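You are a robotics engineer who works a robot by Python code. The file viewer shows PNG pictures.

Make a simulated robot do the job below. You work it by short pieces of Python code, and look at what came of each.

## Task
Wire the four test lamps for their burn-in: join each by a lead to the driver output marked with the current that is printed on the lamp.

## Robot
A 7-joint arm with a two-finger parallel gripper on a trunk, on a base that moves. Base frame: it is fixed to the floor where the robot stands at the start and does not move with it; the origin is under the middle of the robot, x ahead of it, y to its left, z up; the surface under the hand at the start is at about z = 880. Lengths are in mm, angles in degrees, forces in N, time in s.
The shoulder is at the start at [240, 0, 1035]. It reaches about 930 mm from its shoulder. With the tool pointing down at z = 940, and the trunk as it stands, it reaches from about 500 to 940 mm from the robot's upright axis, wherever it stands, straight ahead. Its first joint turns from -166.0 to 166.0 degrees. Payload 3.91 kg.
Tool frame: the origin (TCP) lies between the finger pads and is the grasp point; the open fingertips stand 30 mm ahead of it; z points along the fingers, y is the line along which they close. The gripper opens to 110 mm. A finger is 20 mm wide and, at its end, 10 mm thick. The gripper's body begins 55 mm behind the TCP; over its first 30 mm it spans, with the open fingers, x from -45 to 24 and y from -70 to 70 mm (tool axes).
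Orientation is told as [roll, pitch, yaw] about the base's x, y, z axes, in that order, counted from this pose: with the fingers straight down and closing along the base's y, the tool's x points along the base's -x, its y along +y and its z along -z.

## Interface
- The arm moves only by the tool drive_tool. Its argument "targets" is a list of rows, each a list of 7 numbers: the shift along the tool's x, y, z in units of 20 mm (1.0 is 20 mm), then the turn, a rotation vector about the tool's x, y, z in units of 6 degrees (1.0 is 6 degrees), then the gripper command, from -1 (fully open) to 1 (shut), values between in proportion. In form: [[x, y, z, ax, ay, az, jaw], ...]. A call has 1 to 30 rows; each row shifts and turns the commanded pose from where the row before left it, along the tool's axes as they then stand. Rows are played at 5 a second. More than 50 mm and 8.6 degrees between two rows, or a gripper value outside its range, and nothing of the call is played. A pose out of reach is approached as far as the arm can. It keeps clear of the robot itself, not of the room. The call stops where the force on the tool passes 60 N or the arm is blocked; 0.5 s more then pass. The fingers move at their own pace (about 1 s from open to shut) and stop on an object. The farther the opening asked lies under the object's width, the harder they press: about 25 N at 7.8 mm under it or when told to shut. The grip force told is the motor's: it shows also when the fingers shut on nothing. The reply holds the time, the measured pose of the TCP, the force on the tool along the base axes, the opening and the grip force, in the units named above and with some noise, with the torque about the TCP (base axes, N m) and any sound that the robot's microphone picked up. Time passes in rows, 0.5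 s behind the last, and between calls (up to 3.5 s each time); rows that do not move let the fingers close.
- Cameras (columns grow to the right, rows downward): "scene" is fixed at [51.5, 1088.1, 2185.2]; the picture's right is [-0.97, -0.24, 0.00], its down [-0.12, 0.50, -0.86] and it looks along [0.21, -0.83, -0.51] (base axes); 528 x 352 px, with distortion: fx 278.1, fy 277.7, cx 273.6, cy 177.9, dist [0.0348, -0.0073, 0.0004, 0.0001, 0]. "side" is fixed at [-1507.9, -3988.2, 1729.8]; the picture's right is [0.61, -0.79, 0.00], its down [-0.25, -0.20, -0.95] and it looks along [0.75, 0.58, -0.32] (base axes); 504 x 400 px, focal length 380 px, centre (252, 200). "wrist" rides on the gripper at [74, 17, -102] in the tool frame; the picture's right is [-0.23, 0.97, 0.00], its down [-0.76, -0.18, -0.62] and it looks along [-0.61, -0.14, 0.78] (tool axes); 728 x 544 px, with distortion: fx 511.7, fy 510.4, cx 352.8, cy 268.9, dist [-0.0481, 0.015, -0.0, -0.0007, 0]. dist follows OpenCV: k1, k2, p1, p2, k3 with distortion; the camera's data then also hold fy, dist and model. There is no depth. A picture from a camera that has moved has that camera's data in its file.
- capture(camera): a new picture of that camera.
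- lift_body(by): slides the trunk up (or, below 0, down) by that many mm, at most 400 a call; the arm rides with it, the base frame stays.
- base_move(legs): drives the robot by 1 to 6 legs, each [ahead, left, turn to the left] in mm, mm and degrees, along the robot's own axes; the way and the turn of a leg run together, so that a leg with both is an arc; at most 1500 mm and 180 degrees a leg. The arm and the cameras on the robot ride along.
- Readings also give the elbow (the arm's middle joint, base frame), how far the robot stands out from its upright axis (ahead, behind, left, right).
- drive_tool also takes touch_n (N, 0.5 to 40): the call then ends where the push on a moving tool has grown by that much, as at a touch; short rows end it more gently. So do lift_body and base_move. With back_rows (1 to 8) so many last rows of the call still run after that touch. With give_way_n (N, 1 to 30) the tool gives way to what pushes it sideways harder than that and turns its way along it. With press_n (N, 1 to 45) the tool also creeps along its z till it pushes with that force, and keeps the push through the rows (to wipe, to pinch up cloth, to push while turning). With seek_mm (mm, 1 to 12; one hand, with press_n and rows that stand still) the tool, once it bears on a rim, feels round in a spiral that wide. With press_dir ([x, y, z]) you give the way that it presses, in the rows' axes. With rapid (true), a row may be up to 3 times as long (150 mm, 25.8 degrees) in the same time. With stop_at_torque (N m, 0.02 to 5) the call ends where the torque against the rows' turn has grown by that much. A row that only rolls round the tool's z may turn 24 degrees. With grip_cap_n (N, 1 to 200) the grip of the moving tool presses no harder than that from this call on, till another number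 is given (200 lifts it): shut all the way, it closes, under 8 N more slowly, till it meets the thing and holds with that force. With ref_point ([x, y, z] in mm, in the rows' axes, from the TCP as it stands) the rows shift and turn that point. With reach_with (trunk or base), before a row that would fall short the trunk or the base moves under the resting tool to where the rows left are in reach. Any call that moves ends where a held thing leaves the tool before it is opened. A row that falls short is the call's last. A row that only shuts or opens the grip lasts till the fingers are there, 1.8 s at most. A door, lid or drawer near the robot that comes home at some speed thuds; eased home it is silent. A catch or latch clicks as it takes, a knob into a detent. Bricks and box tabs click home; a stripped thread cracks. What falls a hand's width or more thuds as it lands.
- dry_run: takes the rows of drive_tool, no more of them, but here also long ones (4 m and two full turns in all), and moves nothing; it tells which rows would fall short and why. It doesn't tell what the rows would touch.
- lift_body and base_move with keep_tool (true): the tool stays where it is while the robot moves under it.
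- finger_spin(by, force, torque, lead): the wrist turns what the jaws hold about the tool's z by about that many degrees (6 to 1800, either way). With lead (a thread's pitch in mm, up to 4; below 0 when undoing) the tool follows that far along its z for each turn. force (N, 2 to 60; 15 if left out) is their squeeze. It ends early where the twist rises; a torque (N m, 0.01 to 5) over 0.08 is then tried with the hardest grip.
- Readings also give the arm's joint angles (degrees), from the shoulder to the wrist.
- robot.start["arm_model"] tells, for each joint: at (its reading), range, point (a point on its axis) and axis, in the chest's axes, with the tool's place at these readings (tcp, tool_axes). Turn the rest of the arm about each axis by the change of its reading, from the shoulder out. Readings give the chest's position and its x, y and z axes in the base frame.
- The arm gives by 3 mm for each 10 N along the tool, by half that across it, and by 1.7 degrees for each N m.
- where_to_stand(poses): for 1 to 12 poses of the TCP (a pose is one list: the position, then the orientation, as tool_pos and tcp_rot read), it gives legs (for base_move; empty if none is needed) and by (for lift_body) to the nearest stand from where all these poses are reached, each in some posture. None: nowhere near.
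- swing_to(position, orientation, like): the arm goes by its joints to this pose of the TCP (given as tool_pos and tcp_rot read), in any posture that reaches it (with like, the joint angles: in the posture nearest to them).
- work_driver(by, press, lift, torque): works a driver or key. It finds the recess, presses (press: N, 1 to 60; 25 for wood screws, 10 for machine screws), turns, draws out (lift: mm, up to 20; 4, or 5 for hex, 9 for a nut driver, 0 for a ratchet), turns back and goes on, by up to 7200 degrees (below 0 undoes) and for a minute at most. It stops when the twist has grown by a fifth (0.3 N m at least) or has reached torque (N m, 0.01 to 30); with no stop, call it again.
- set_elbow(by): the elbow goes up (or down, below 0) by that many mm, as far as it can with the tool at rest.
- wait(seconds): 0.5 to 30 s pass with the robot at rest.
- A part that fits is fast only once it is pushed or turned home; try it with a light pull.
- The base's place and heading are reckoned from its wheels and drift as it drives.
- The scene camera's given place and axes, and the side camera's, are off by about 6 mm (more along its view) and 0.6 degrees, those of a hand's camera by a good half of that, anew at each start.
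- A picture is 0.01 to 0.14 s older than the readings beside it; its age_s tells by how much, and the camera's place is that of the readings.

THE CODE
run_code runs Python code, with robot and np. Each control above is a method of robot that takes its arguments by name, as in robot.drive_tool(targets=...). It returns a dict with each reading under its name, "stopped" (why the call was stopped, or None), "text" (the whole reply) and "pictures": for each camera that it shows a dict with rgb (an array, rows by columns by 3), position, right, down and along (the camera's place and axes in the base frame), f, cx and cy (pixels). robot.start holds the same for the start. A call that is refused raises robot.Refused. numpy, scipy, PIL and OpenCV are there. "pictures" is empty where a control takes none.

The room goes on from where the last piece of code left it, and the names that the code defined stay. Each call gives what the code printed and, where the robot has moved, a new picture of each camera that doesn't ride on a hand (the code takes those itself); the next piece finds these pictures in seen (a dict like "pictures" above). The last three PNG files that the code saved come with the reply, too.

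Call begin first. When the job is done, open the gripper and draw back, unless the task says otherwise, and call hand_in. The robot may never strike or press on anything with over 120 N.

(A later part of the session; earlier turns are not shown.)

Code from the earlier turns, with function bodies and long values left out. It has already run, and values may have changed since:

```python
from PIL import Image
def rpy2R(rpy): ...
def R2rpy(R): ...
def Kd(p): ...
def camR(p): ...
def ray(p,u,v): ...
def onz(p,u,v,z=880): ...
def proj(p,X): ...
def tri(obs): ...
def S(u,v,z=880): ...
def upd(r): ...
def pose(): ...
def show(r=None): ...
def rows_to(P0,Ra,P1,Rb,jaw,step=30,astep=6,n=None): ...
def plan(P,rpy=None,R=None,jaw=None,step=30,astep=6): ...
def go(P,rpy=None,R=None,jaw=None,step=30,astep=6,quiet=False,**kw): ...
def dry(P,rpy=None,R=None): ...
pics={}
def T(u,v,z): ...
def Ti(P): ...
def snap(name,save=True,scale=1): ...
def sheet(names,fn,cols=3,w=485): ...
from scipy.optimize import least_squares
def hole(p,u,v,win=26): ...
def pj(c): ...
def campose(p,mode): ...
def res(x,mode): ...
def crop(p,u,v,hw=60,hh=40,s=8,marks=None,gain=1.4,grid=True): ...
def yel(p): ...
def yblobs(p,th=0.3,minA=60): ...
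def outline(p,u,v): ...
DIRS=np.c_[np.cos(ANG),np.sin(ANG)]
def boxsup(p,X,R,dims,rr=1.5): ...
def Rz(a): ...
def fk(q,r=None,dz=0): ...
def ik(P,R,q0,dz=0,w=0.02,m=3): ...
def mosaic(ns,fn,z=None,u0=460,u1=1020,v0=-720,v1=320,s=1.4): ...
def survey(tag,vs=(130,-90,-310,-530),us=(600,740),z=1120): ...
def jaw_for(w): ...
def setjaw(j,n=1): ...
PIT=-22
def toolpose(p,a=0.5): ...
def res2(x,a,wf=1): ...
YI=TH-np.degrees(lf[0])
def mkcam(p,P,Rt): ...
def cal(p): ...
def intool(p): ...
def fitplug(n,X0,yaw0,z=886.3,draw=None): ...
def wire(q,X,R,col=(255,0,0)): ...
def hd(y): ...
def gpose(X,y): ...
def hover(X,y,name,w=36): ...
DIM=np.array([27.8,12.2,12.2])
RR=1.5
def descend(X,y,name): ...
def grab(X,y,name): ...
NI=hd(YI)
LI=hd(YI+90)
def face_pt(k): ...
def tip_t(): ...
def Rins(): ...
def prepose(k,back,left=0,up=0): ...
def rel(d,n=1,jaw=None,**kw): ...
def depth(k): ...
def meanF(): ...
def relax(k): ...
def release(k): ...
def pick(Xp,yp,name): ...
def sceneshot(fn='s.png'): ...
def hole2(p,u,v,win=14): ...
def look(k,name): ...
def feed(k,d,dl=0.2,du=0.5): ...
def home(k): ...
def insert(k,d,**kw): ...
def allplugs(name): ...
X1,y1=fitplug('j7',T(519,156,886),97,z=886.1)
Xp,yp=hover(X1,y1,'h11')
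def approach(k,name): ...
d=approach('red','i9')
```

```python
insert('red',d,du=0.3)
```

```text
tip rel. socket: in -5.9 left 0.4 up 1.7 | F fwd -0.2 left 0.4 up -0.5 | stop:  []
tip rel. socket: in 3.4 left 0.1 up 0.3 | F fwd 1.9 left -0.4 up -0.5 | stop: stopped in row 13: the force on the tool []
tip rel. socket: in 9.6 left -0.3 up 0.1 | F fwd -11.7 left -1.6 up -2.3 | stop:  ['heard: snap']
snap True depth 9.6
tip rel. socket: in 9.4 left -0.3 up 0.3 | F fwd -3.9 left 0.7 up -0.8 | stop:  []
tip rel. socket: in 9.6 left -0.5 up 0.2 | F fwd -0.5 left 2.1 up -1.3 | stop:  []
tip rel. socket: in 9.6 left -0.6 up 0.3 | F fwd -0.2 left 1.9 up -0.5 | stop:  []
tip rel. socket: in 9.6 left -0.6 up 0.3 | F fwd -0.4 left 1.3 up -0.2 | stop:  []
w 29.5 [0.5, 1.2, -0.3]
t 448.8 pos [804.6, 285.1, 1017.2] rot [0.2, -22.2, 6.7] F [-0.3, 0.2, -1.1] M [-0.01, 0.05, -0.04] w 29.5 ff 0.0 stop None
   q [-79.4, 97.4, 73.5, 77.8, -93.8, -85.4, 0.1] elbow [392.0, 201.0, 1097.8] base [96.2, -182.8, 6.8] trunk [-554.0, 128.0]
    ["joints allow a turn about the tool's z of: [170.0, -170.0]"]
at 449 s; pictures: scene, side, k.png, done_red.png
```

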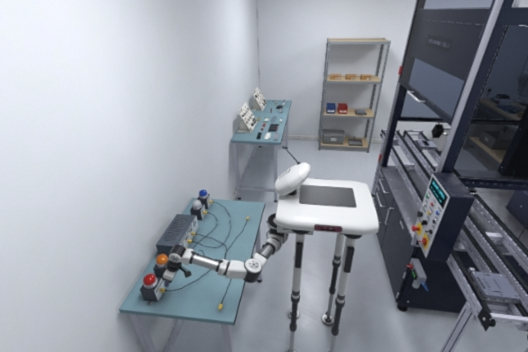

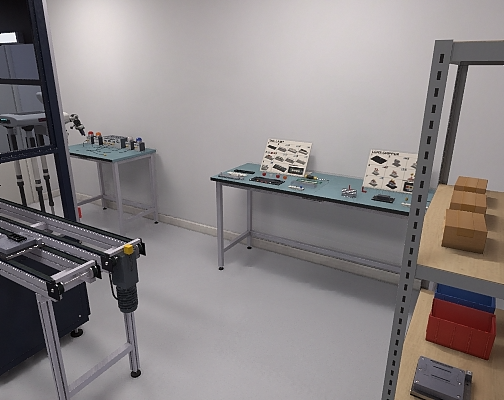

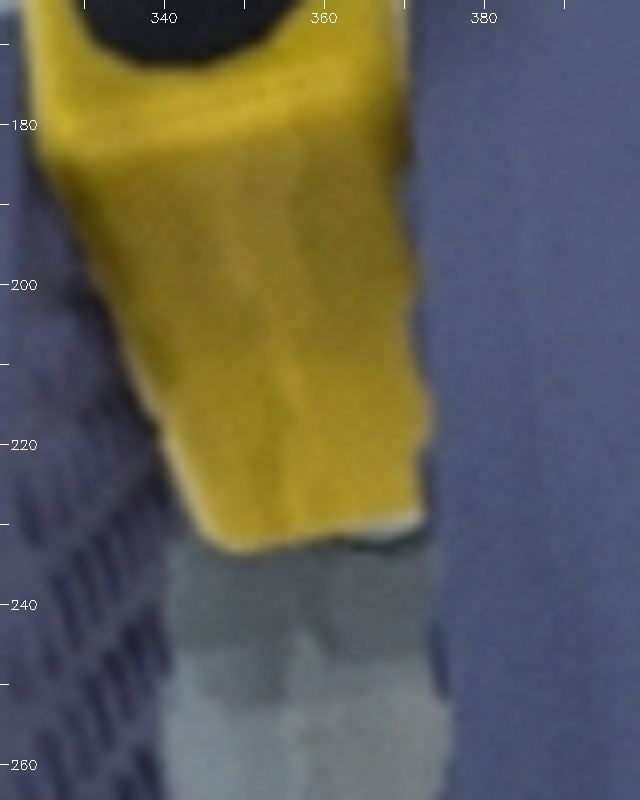

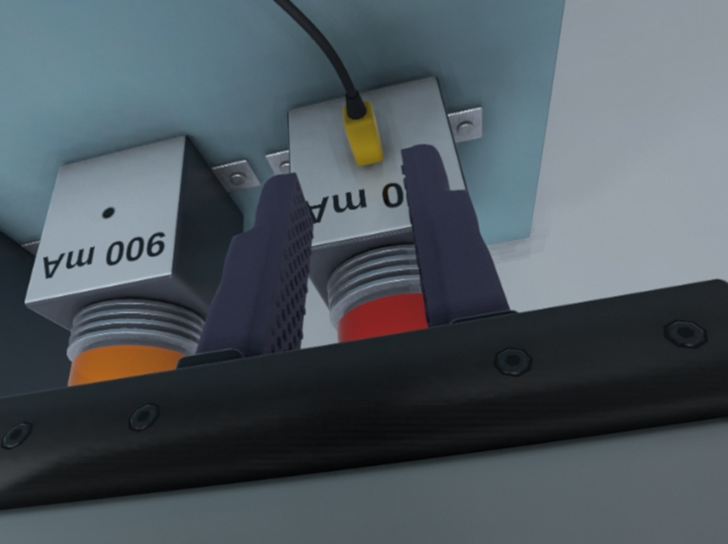

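```python
go(T(700,180,1030),[0,-15,40],quiet=True)
go(T(570,170,1010),[0,-10,75],jaw=jaw_for(70),quiet=True); snap('j9',save=False); allplugs('j9')
X1,y1=fitplug('j9',T(570,220,886),97,z=886.1)
Xp,yp=hover(X1,y1,'h13')
X2,y2=pick(Xp,yp,'h14')
```

```text
blob px 405 119 1708 [570.7 217.4 886. ]
j9 plug [570.5 216.8 886.1] yaw 98.0 rms 0.77
t 456.6 pos [540.1, 262.6, 940.8] rot [0.0, -21.9, 98.0] F [-0.2, 0.0, 0.3] M [0.02, 0.0, 0.01] w 35.8 ff 0.0 stop None
   q [-113.4, 104.5, 83.2, 121.5, -84.4, -91.8, -99.9] elbow [190.9, 163.0, 1132.6] base [96.2, -182.8, 6.8] trunk [-554.0, 128.0]
    ["joints allow a turn about the tool's z of: [270.0, -70.0]"]
h13 plug [569.8 217.7 886.3] yaw 98.1 rms 0.34
t 459.9 pos [540.3, 276.7, 914.0] rot [0.0, -22.4, 98.1] F [-0.3, -0.2, -0.5] M [-0.02, 0.01, -0.03] w 31.8 ff 0.1 stop None
   q [-112.8, 102.2, 86.8, 120.3, -80.0, -90.1, -99.3] elbow [190.9, 168.5, 1119.3] base [96.2, -182.8, 6.8] trunk [-554.0, 128.0]
    ["joints allow a turn about the tool's z of: [200.0, -80.0]"]
h14 plug [569.8 217.7 886.1] yaw 98.1 rms 0.33
plug rel. tool: fwd 10.6 left 1.0 z -27.1 in tool [ 0.4  1.  29.1]
t 461.6 pos [540.3, 276.6, 914.1] rot [0.0, -22.3, 98.0] F [0.7, -0.5, -0.5] M [-0.03, -0.01, 0.01] w 11.7 ff 25.5 stop None
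   q [-112.8, 102.2, 86.8, 120.3, -80.1, -90.1, -99.3] elbow [190.9, 168.5, 1119.3] base [96.2, -182.8, 6.8] trunk [-554.0, 128.0]
    ['mean force: [0.14, -0.04, 0.13]']
t 463.7 pos [541.5, 271.0, 959.7] rot [0.0, -22.4, 98.1] F [0.5, -0.3, -1.1] M [-0.01, -0.01, -0.02] w 11.7 ff 24.7 stop None
   q [-113.1, 105.5, 81.3, 119.3, -85.6, -93.0, -98.0] elbow [192.9, 160.3, 1137.8] base [96.2, -182.8, 6.8] trunk [-554.0, 128.0]
    ["joints allow a turn about the tool's z of: [270.0, -70.0]"]
at 464 s; pictures: scene, side, h14.png, h14l.png, k.png
```

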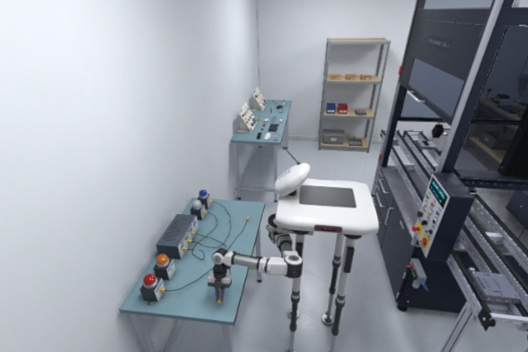

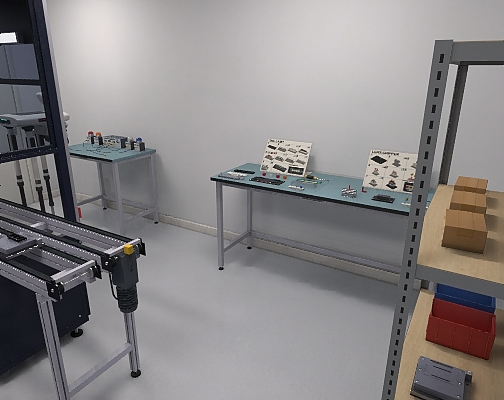

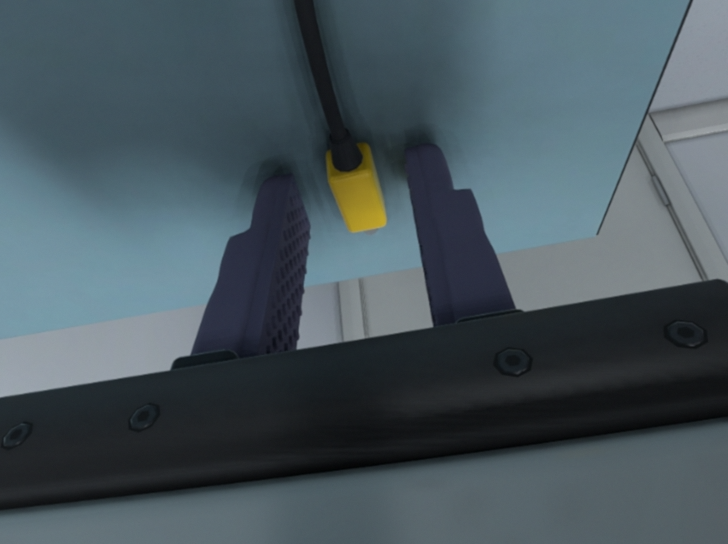

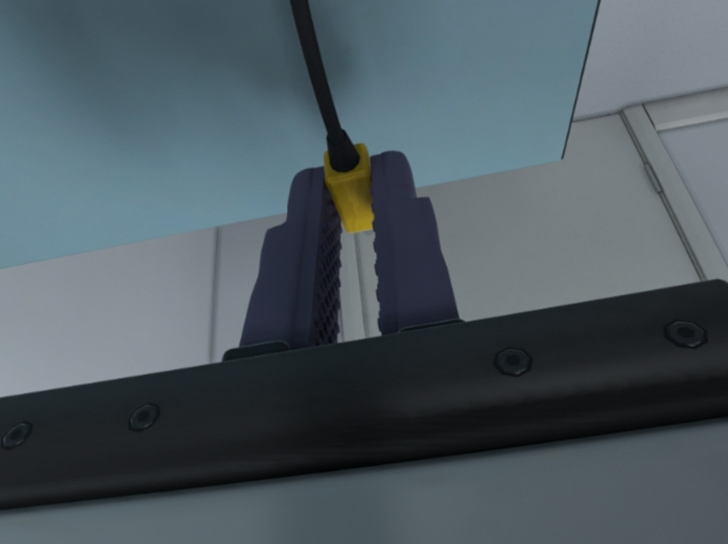

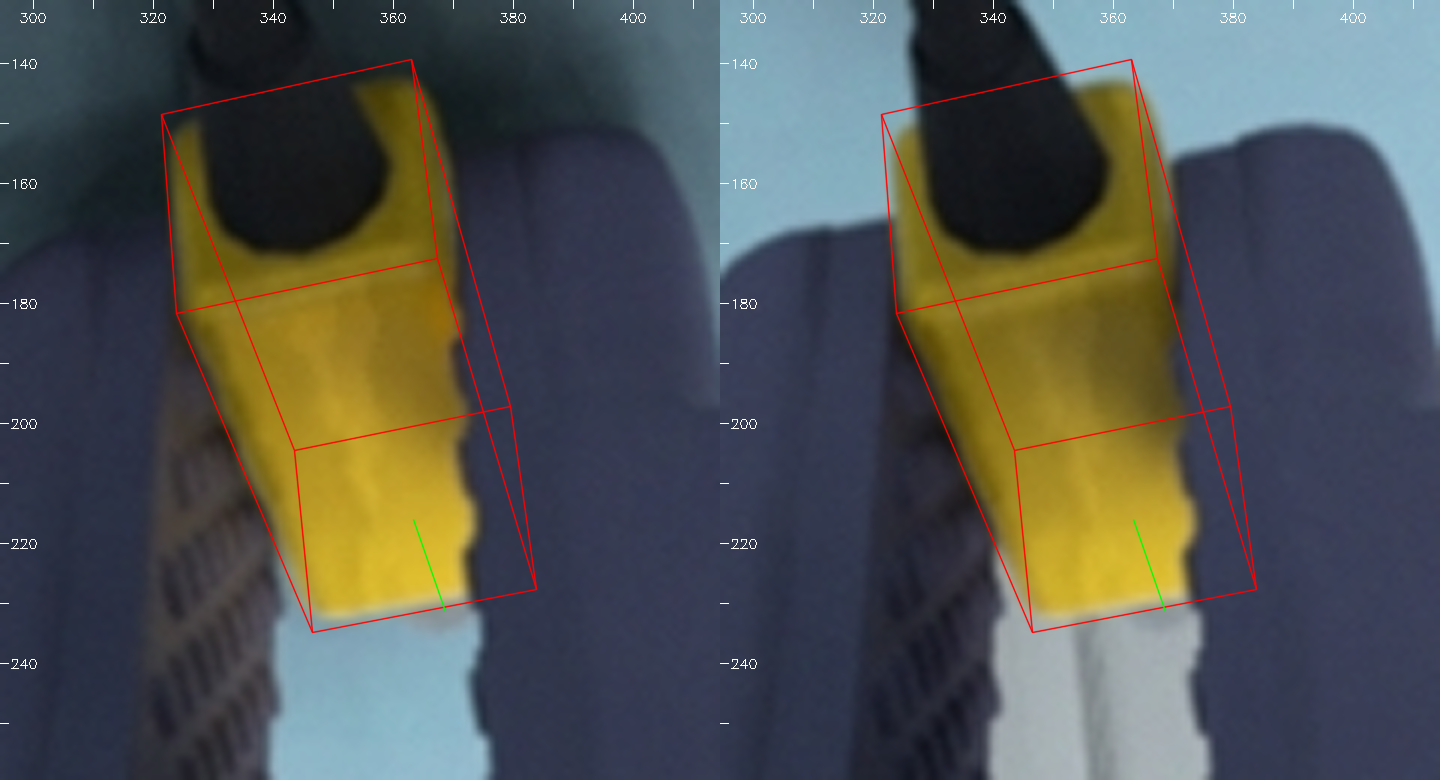

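```python
ok=True
for P,y in [(T(640,165,990),78),(T(720,110,1000),48),(T(785,62,990),18)]:
    r=go(P,[0,PIT,y],step=10,astep=4,touch_n=4,quiet=True)
    if r['stopped']: ok=False; break
if ok: d=approach('org','i10')
sceneshot()
```

```text
t 478.3 pos [800.9, 154.5, 960.8] rot [-0.1, -22.0, 7.0] F [-0.4, -0.2, -0.3] M [0.0, 0.02, 0.02] w 11.8 ff 24.8 stop None
   q [-82.4, 96.1, 78.8, 103.0, -90.5, -78.9, -22.0] elbow [375.5, 204.4, 1086.4] base [96.2, -182.8, 6.8] trunk [-554.0, 128.0]
    ["joints allow a turn about the tool's z of: [190.0, -150.0]"]
t 480.6 pos [841.2, 159.8, 953.0] rot [-0.1, -22.5, 7.0] F [-0.7, 0.5, -0.5] M [0.03, 0.02, -0.03] w 11.8 ff 25.0 stop None
   q [-76.5, 96.1, 80.6, 95.6, -89.4, -77.6, -20.5] elbow [410.4, 197.4, 1082.0] base [96.2, -182.8, 6.8] trunk [-554.0, 128.0]
    ["joints allow a turn about the tool's z of: [190.0, -150.0]"]
hole px [360.4 251.  181.1] hole-tip: fwd 13.0 left -5.5 up -1.0  vs map [0.  0.7 0.5] model tip px [368.8 231.4]
at 481 s; pictures: scene, side, i10.png, k.png, s.png
```

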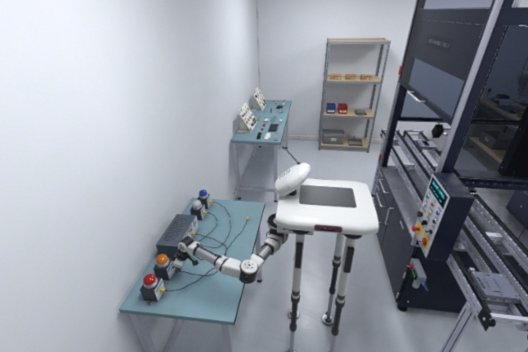

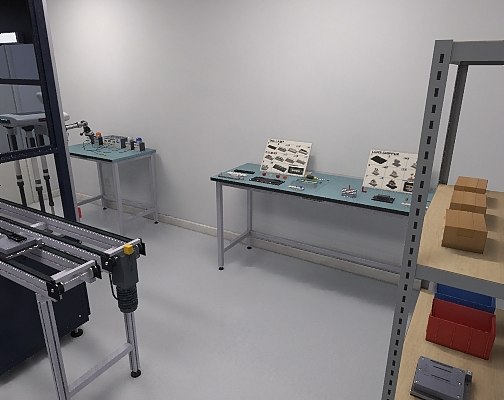

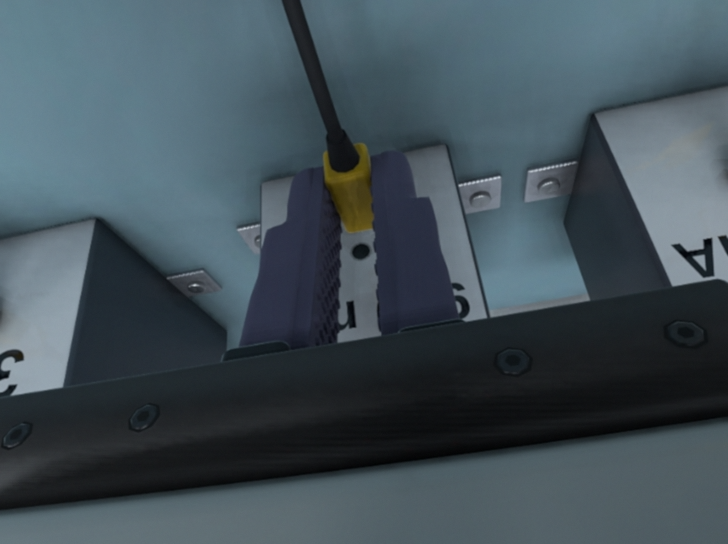

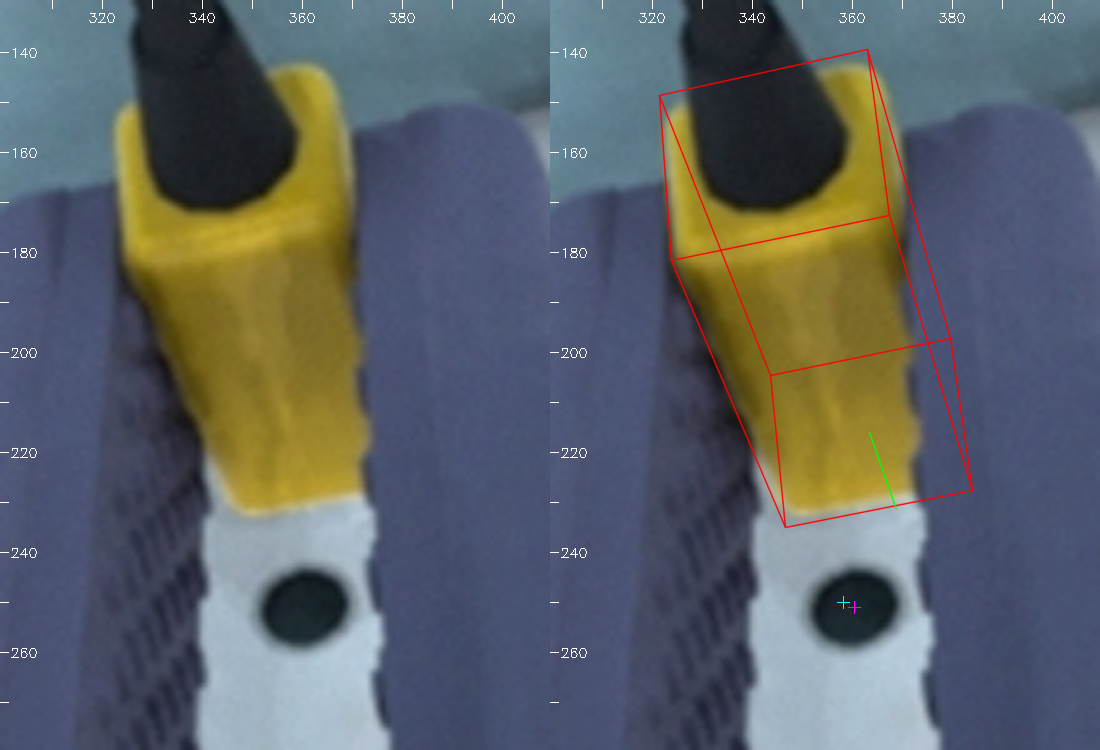

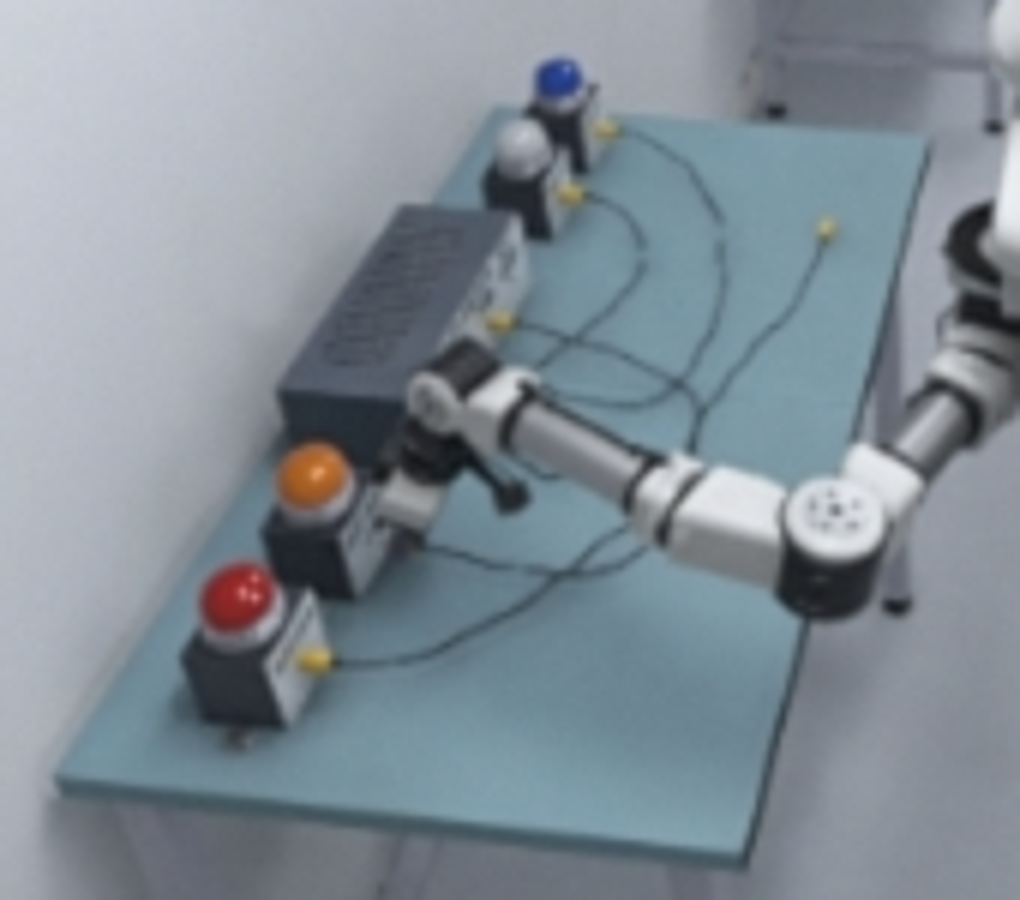

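```python
insert('org',d,du=0.4)
```

```text
tip rel. socket: in -4.6 left -0.1 up -0.4 | F fwd 0.0 left 0.2 up -0.2 | stop:  []
tip rel. socket: in 3.8 left 0.3 up 0.3 | F fwd 0.1 left 1.2 up 0.0 | stop: stopped in row 13: the force on the tool []
tip rel. socket: in 9.5 left -0.2 up -0.1 | F fwd -14.3 left -0.4 up 0.7 | stop:  ['heard: snap']
snap True depth 9.5
tip rel. socket: in 9.6 left -0.4 up -0.1 | F fwd -2.5 left 0.5 up 1.3 | stop:  []
tip rel. socket: in 9.1 left -0.2 up -0.2 | F fwd 0.8 left 0.4 up -0.9 | stop:  []
w 30.1 [0.1, -0.5, 0.2]
t 495.6 pos [819.3, 150.8, 1019.4] rot [-0.1, -22.7, 6.5] F [-0.2, -0.8, 0.1] M [-0.05, 0.01, 0.0] w 30.1 ff 0.1 stop None
   q [-78.5, 99.7, 73.6, 97.2, -94.0, -83.5, -20.6] elbow [395.9, 195.6, 1107.0] base [96.2, -182.8, 6.8] trunk [-554.0, 129.0]
    ["joints allow a turn about the tool's z of: [190.0, -150.0]"]
at 496 s; pictures: scene, side, k.png, done_org.png
```

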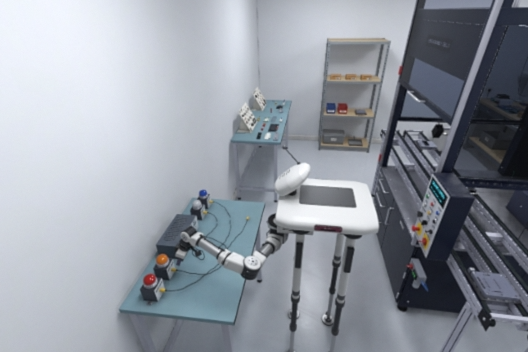

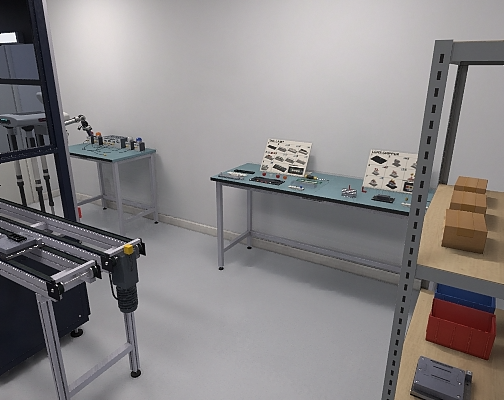

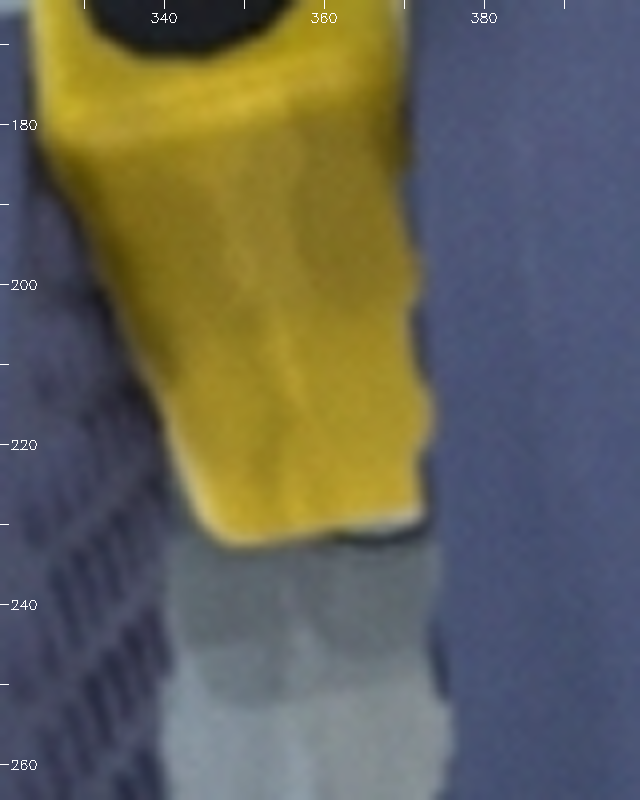

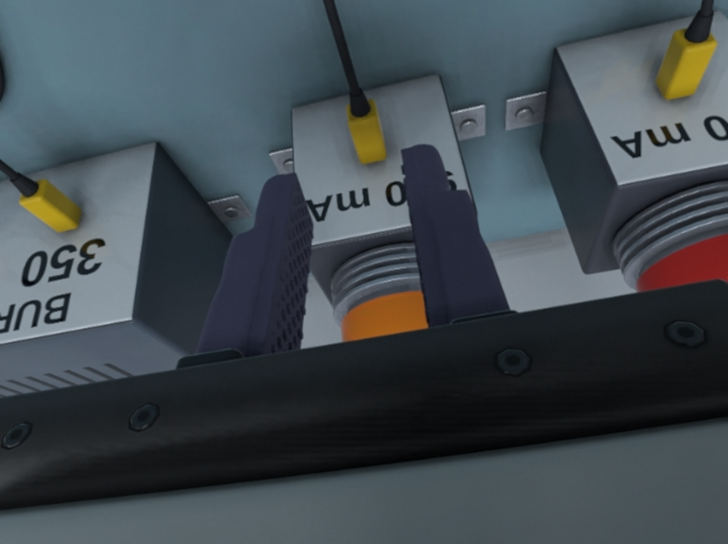

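```python
go(T(700,-150,1040),[0,-15,0],quiet=True)
go(T(590,-440,1010),[0,-10,-50],jaw=jaw_for(70),quiet=True); snap('j10',save=False); bl=allplugs('j10')
X1,y1=fitplug('j10',T(574,-495,886),-83,z=886.1)
Xp,yp=hover(X1,y1,'h15')
X2,y2=pick(Xp,yp,'h16')
```

```text
blob px 267 135 1537 [ 572.1 -497.4  886. ]
j10 plug [ 571.9 -496.5  886.1] yaw -85.1 rms 0.53
t 505.1 pos [627.8, -393.7, 941.8] rot [0.0, -22.1, -85.1] F [0.3, -0.4, -0.5] M [0.02, 0.0, 0.01] w 35.6 ff 0.0 stop None
   q [-30.4, 93.3, 73.5, 134.3, -98.9, -77.9, -13.6] elbow [639.8, 38.9, 1062.9] base [96.2, -182.8, 6.8] trunk [-554.0, 129.0]
    ["joints allow a turn about the tool's z of: [180.0, -160.0]"]
h15 plug [ 572.1 -496.   886.3] yaw -85.5 rms 0.39
t 508.4 pos [628.1, -410.0, 913.1] rot [0.1, -22.0, -85.7] F [-0.1, -0.4, 0.4] M [0.02, -0.02, 0.0] w 31.6 ff 0.0 stop None
   q [-27.7, 91.7, 78.3, 134.1, -93.7, -75.9, -14.9] elbow [647.3, 26.4, 1052.8] base [96.2, -182.8, 6.8] trunk [-549.0, 133.0]
    ["joints allow a turn about the tool's z of: [180.0, -160.0]"]
h16 plug [ 573.1 -495.2  886.1] yaw -85.4 rms 0.42
plug rel. tool: fwd 9.9 left 2.0 z -26.8 in tool [ 0.9  2.  28.6]
t 510.2 pos [628.2, -410.0, 913.3] rot [0.1, -22.0, -85.7] F [0.2, -1.2, -1.1] M [0.03, -0.01, -0.01] w 12.0 ff 25.2 stop None
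   q [-27.7, 91.7, 78.3, 134.0, -93.7, -75.9, -14.9] elbow [647.3, 26.4, 1052.8] base [96.2, -182.8, 6.8] trunk [-549.0, 133.0]
    ['mean force: [0.31, 0.46, 0.12]']
t 512.3 pos [625.5, -405.4, 958.3] rot [0.1, -22.0, -85.7] F [0.2, -0.3, 0.2] M [0.01, -0.02, 0.0] w 12.0 ff 25.1 stop None
   q [-28.1, 94.4, 71.7, 132.8, -100.4, -78.9, -14.4] elbow [645.9, 26.0, 1072.8] base [96.2, -182.8, 6.8] trunk [-549.0, 133.0]
    ["joints allow a turn about the tool's z of: [180.0, -170.0]"]
at 513 s; pictures: scene, side, h16.png, h16l.png, k.png
```

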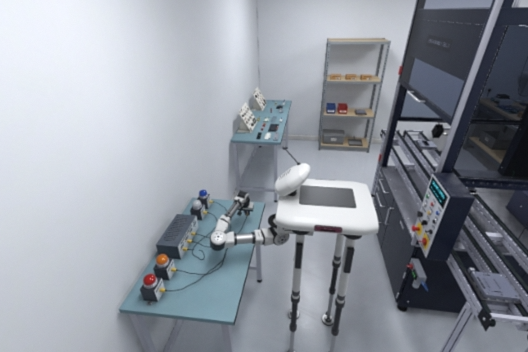

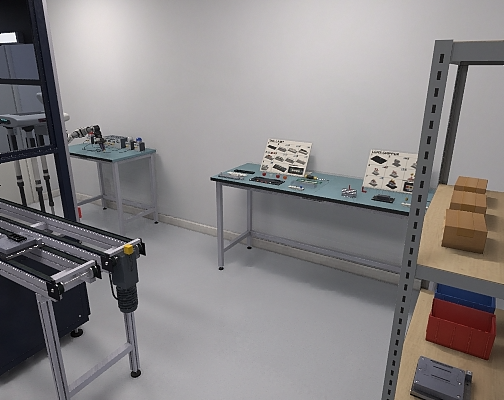

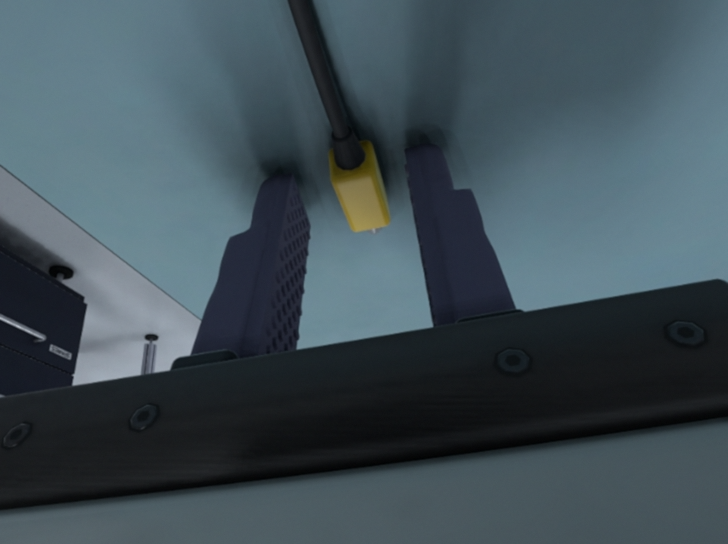

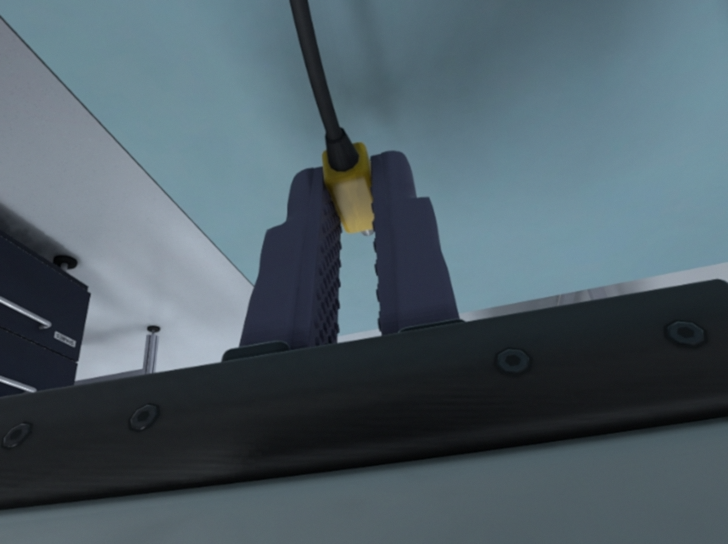

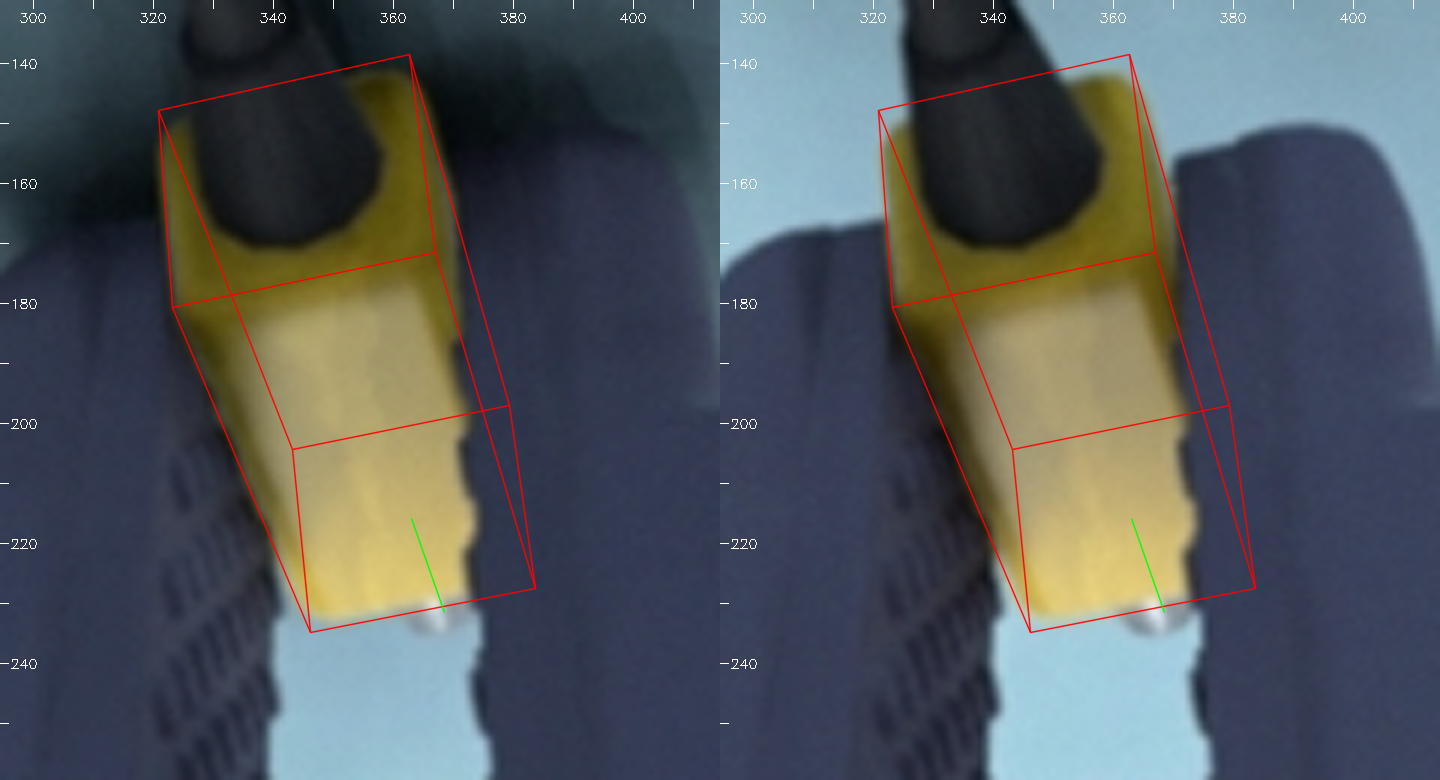

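```python
ok=True
for P,y in [(T(650,-450,990),-60),(T(730,-395,995),-32),(T(790,-335,985),-4)]:
    r=go(P,[0,PIT,y],step=10,astep=4,touch_n=4,quiet=True)
    if r['stopped']: ok=False; break
if ok: d=approach('d900','i11')
sceneshot()
```

```text
t 527.0 pos [845.5, -212.4, 959.6] rot [-0.1, -21.8, 6.8] F [-0.3, -0.1, -0.3] M [0.01, 0.0, -0.01] w 12.0 ff 25.3 stop None
   q [-42.7, 103.8, 81.4, 113.1, -85.3, -85.4, -72.0] elbow [586.5, 90.8, 1125.1] base [96.2, -182.8, 6.8] trunk [-549.0, 133.0]
    ["joints allow a turn about the tool's z of: [240.0, -100.0]"]
t 529.1 pos [887.3, -208.9, 951.0] rot [0.0, -21.8, 6.7] F [0.9, 0.4, -1.0] M [-0.01, -0.01, 0.01] w 12.0 ff 24.5 stop None
   q [-39.4, 102.7, 83.8, 105.1, -83.8, -84.0, -67.2] elbow [602.7, 76.9, 1114.1] base [96.2, -182.8, 6.8] trunk [-549.0, 133.0]
    ["joints allow a turn about the tool's z of: [240.0, -110.0]"]
hole px [363.3 252.2 181.4] hole-tip: fwd 12.2 left -4.3 up 0.1  vs map [ 0.   0.4 -0.6] model tip px [368.6 231.5]
at 530 s; pictures: scene, side, i11.png, k.png, s.png
```

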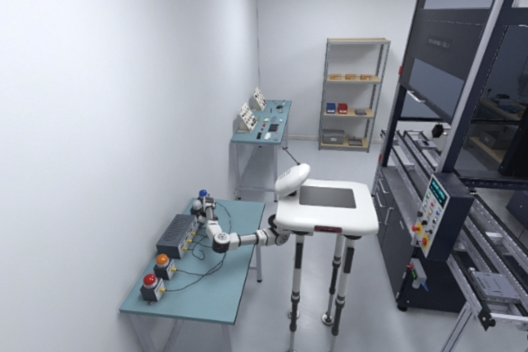

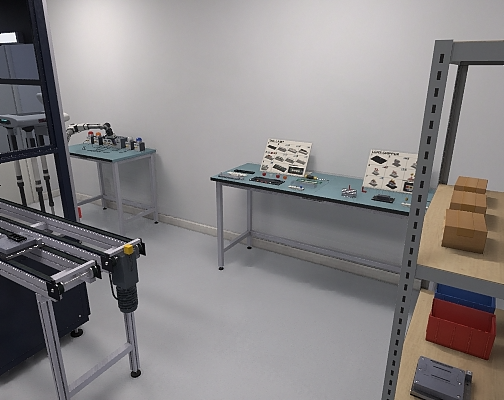

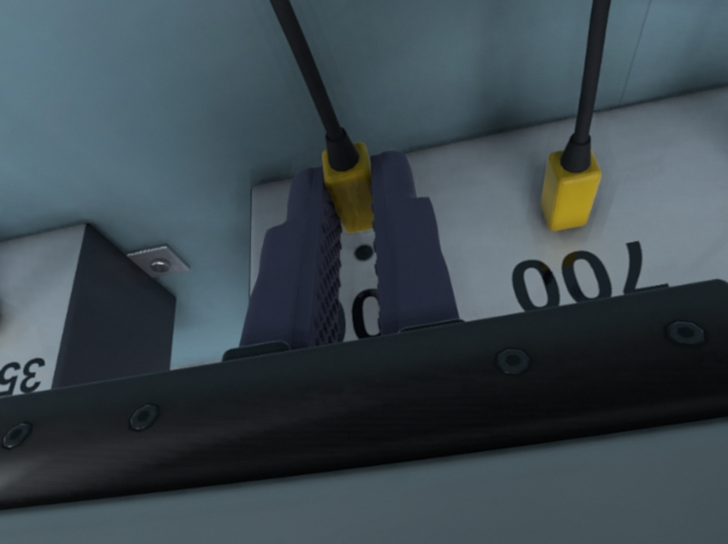

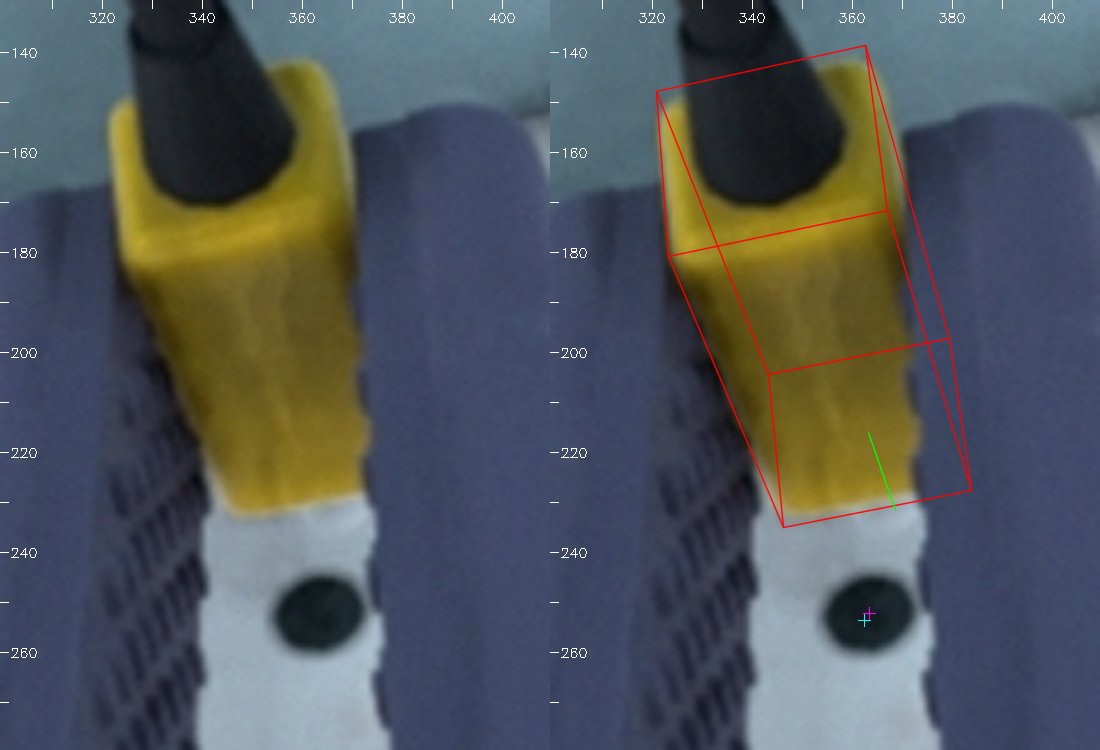

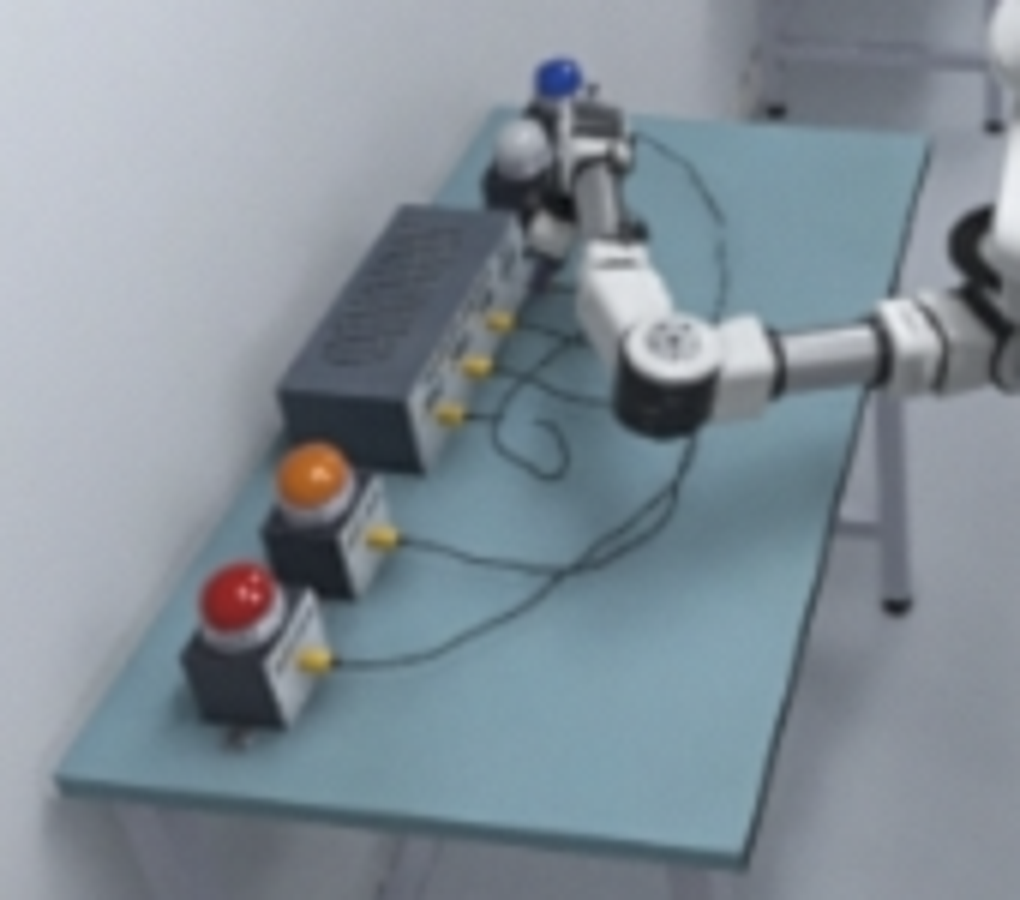

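```python
insert('d900',d,du=0.5)
```

```text
tip rel. socket: in -4.9 left 1.4 up -0.2 | F fwd 0.5 left -0.3 up 0.4 | stop:  []
tip rel. socket: in 4.6 left 1.0 up -0.7 | F fwd -0.3 left -0.9 up -0.8 | stop: stopped in row 13: the force on the tool []
tip rel. socket: in 9.7 left 1.0 up -1.2 | F fwd -13.8 left 0.0 up -2.2 | stop:  ['heard: snap']
snap True depth 9.7
tip rel. socket: in 9.8 left 1.3 up -0.3 | F fwd -2.5 left -1.1 up -0.6 | stop:  []
tip rel. socket: in 9.9 left 1.2 up -0.5 | F fwd -0.5 left -0.2 up 1.3 | stop:  []
tip rel. socket: in 9.8 left 1.5 up -0.6 | F fwd 1.5 left -1.0 up 0.7 | stop:  []
w 30.0 [0.9, -0.3, 0.6]
t 545.2 pos [862.7, -215.9, 1018.1] rot [0.2, -22.3, 6.8] F [0.8, 1.2, 0.4] M [0.0, 0.01, 0.01] w 30.0 ff 0.1 stop None
   q [-40.6, 108.2, 77.0, 105.9, -90.5, -88.7, -67.5] elbow [587.3, 75.0, 1151.6] base [96.2, -182.8, 6.8] trunk [-548.0, 134.0]
    ["joints allow a turn about the tool's z of: [240.0, -100.0]"]
at 546 s; pictures: scene, side, k.png, done_d900.png
```

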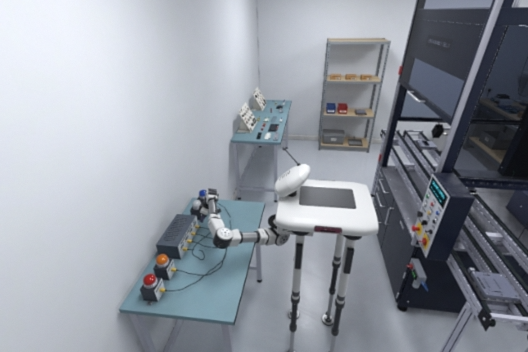

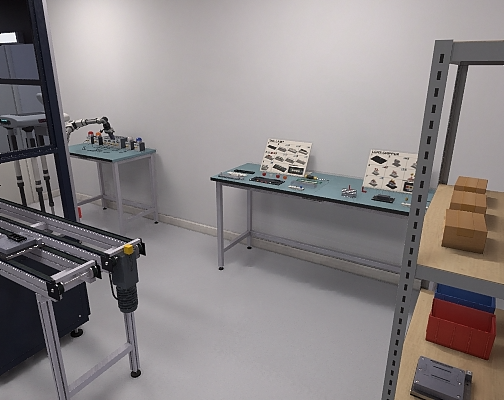

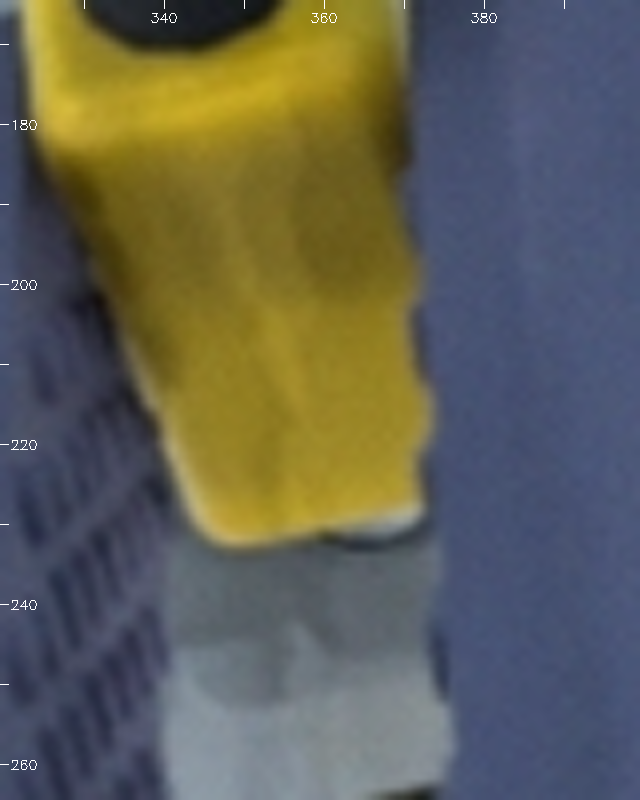

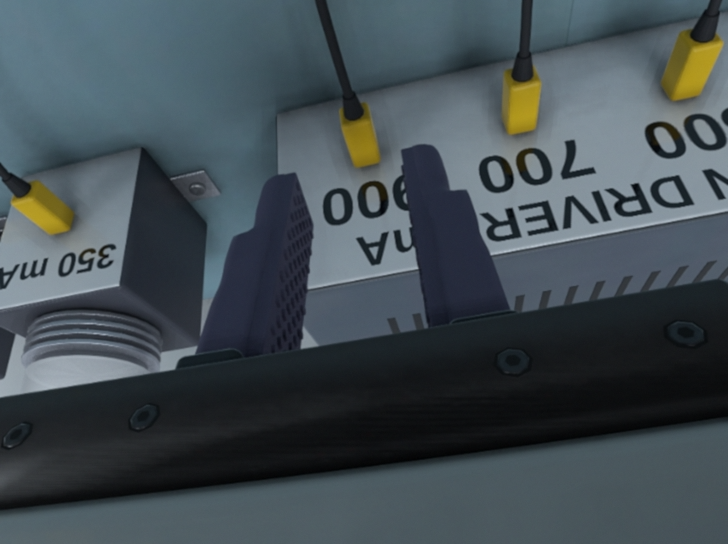

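```python
go(T(770,-320,1070),[0,-10,15],jaw=-1,quiet=True)
fin=[]
for v in (-550,-288,-148,115):
    go(T(800,v,1050),[0,-5,16],quiet=True); snap(f'fin{v}',save=False); fin.append(f'fin{v}')
for k,n in zip(['blu','wht','d900','d700','d500','d350','org','red'],[fin[0]]*2+[fin[1]]*2+[fin[2]]*2+[fin[3]]*2):
    q=cal(pics[n]); Xs=face_pt(k)-NI*13.9; u,v=proj(q,Xs)[0]; o=outline(q,u,v); h=(o@DIRS.T).max(0)
    s=least_squares(lambda x: boxsup(q,Xs+NI*x[0]+LI*x[1],Rz(YI),DIM,RR)-h,[0.,0.])
    print(k,'offset from flush: in %.1f left %.1f rms %.2f'%(s.x[0],s.x[1],np.sqrt(np.mean(s.fun**2))))
im=np.vstack([np.hstack([pics[n]['rgb'][::-1,::-1][150:] for n in pr]) for pr in ([fin[3],fin[2]],[fin[1],fin[0]])]); Image.fromarray(im).save('sheet.png')
ns=survey('m4',us=(610,),vs=(100,-130,-330,-530),z=1100)
mosaic(ns+fin,'m4.png'); show()
```

```text
blu offset from flush: in 0.7 left 0.2 rms 0.91
wht offset from flush: in 0.2 left -0.4 rms 0.70
d900 offset from flush: in 0.3 left 0.7 rms 0.36
d700 offset from flush: in 0.2 left 0.5 rms 0.40
d500 offset from flush: in 0.2 left -0.0 rms 0.35
d350 offset from flush: in 0.4 left 0.1 rms 0.52
org offset from flush: in 0.2 left 0.8 rms 0.73
red offset from flush: in 0.5 left 0.2 rms 0.75
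t 566.0 pos [672.9, -449.9, 1102.2] rot [-0.2, 0.2, 20.0] F [0.0, 0.2, 0.3] M [0.03, 0.02, 0.0] w 109.8 ff 0.1 stop None
   q [-8.2, 117.0, 70.8, 97.7, -120.3, -103.1, -110.9] elbow [648.6, -103.4, 1205.8] base [96.2, -182.8, 6.8] trunk [-548.0, 134.0]
    ['mean force: [-0.25, 0.07, -0.13]']
at 566 s; pictures: scene, side, sheet.png, m4.png
```

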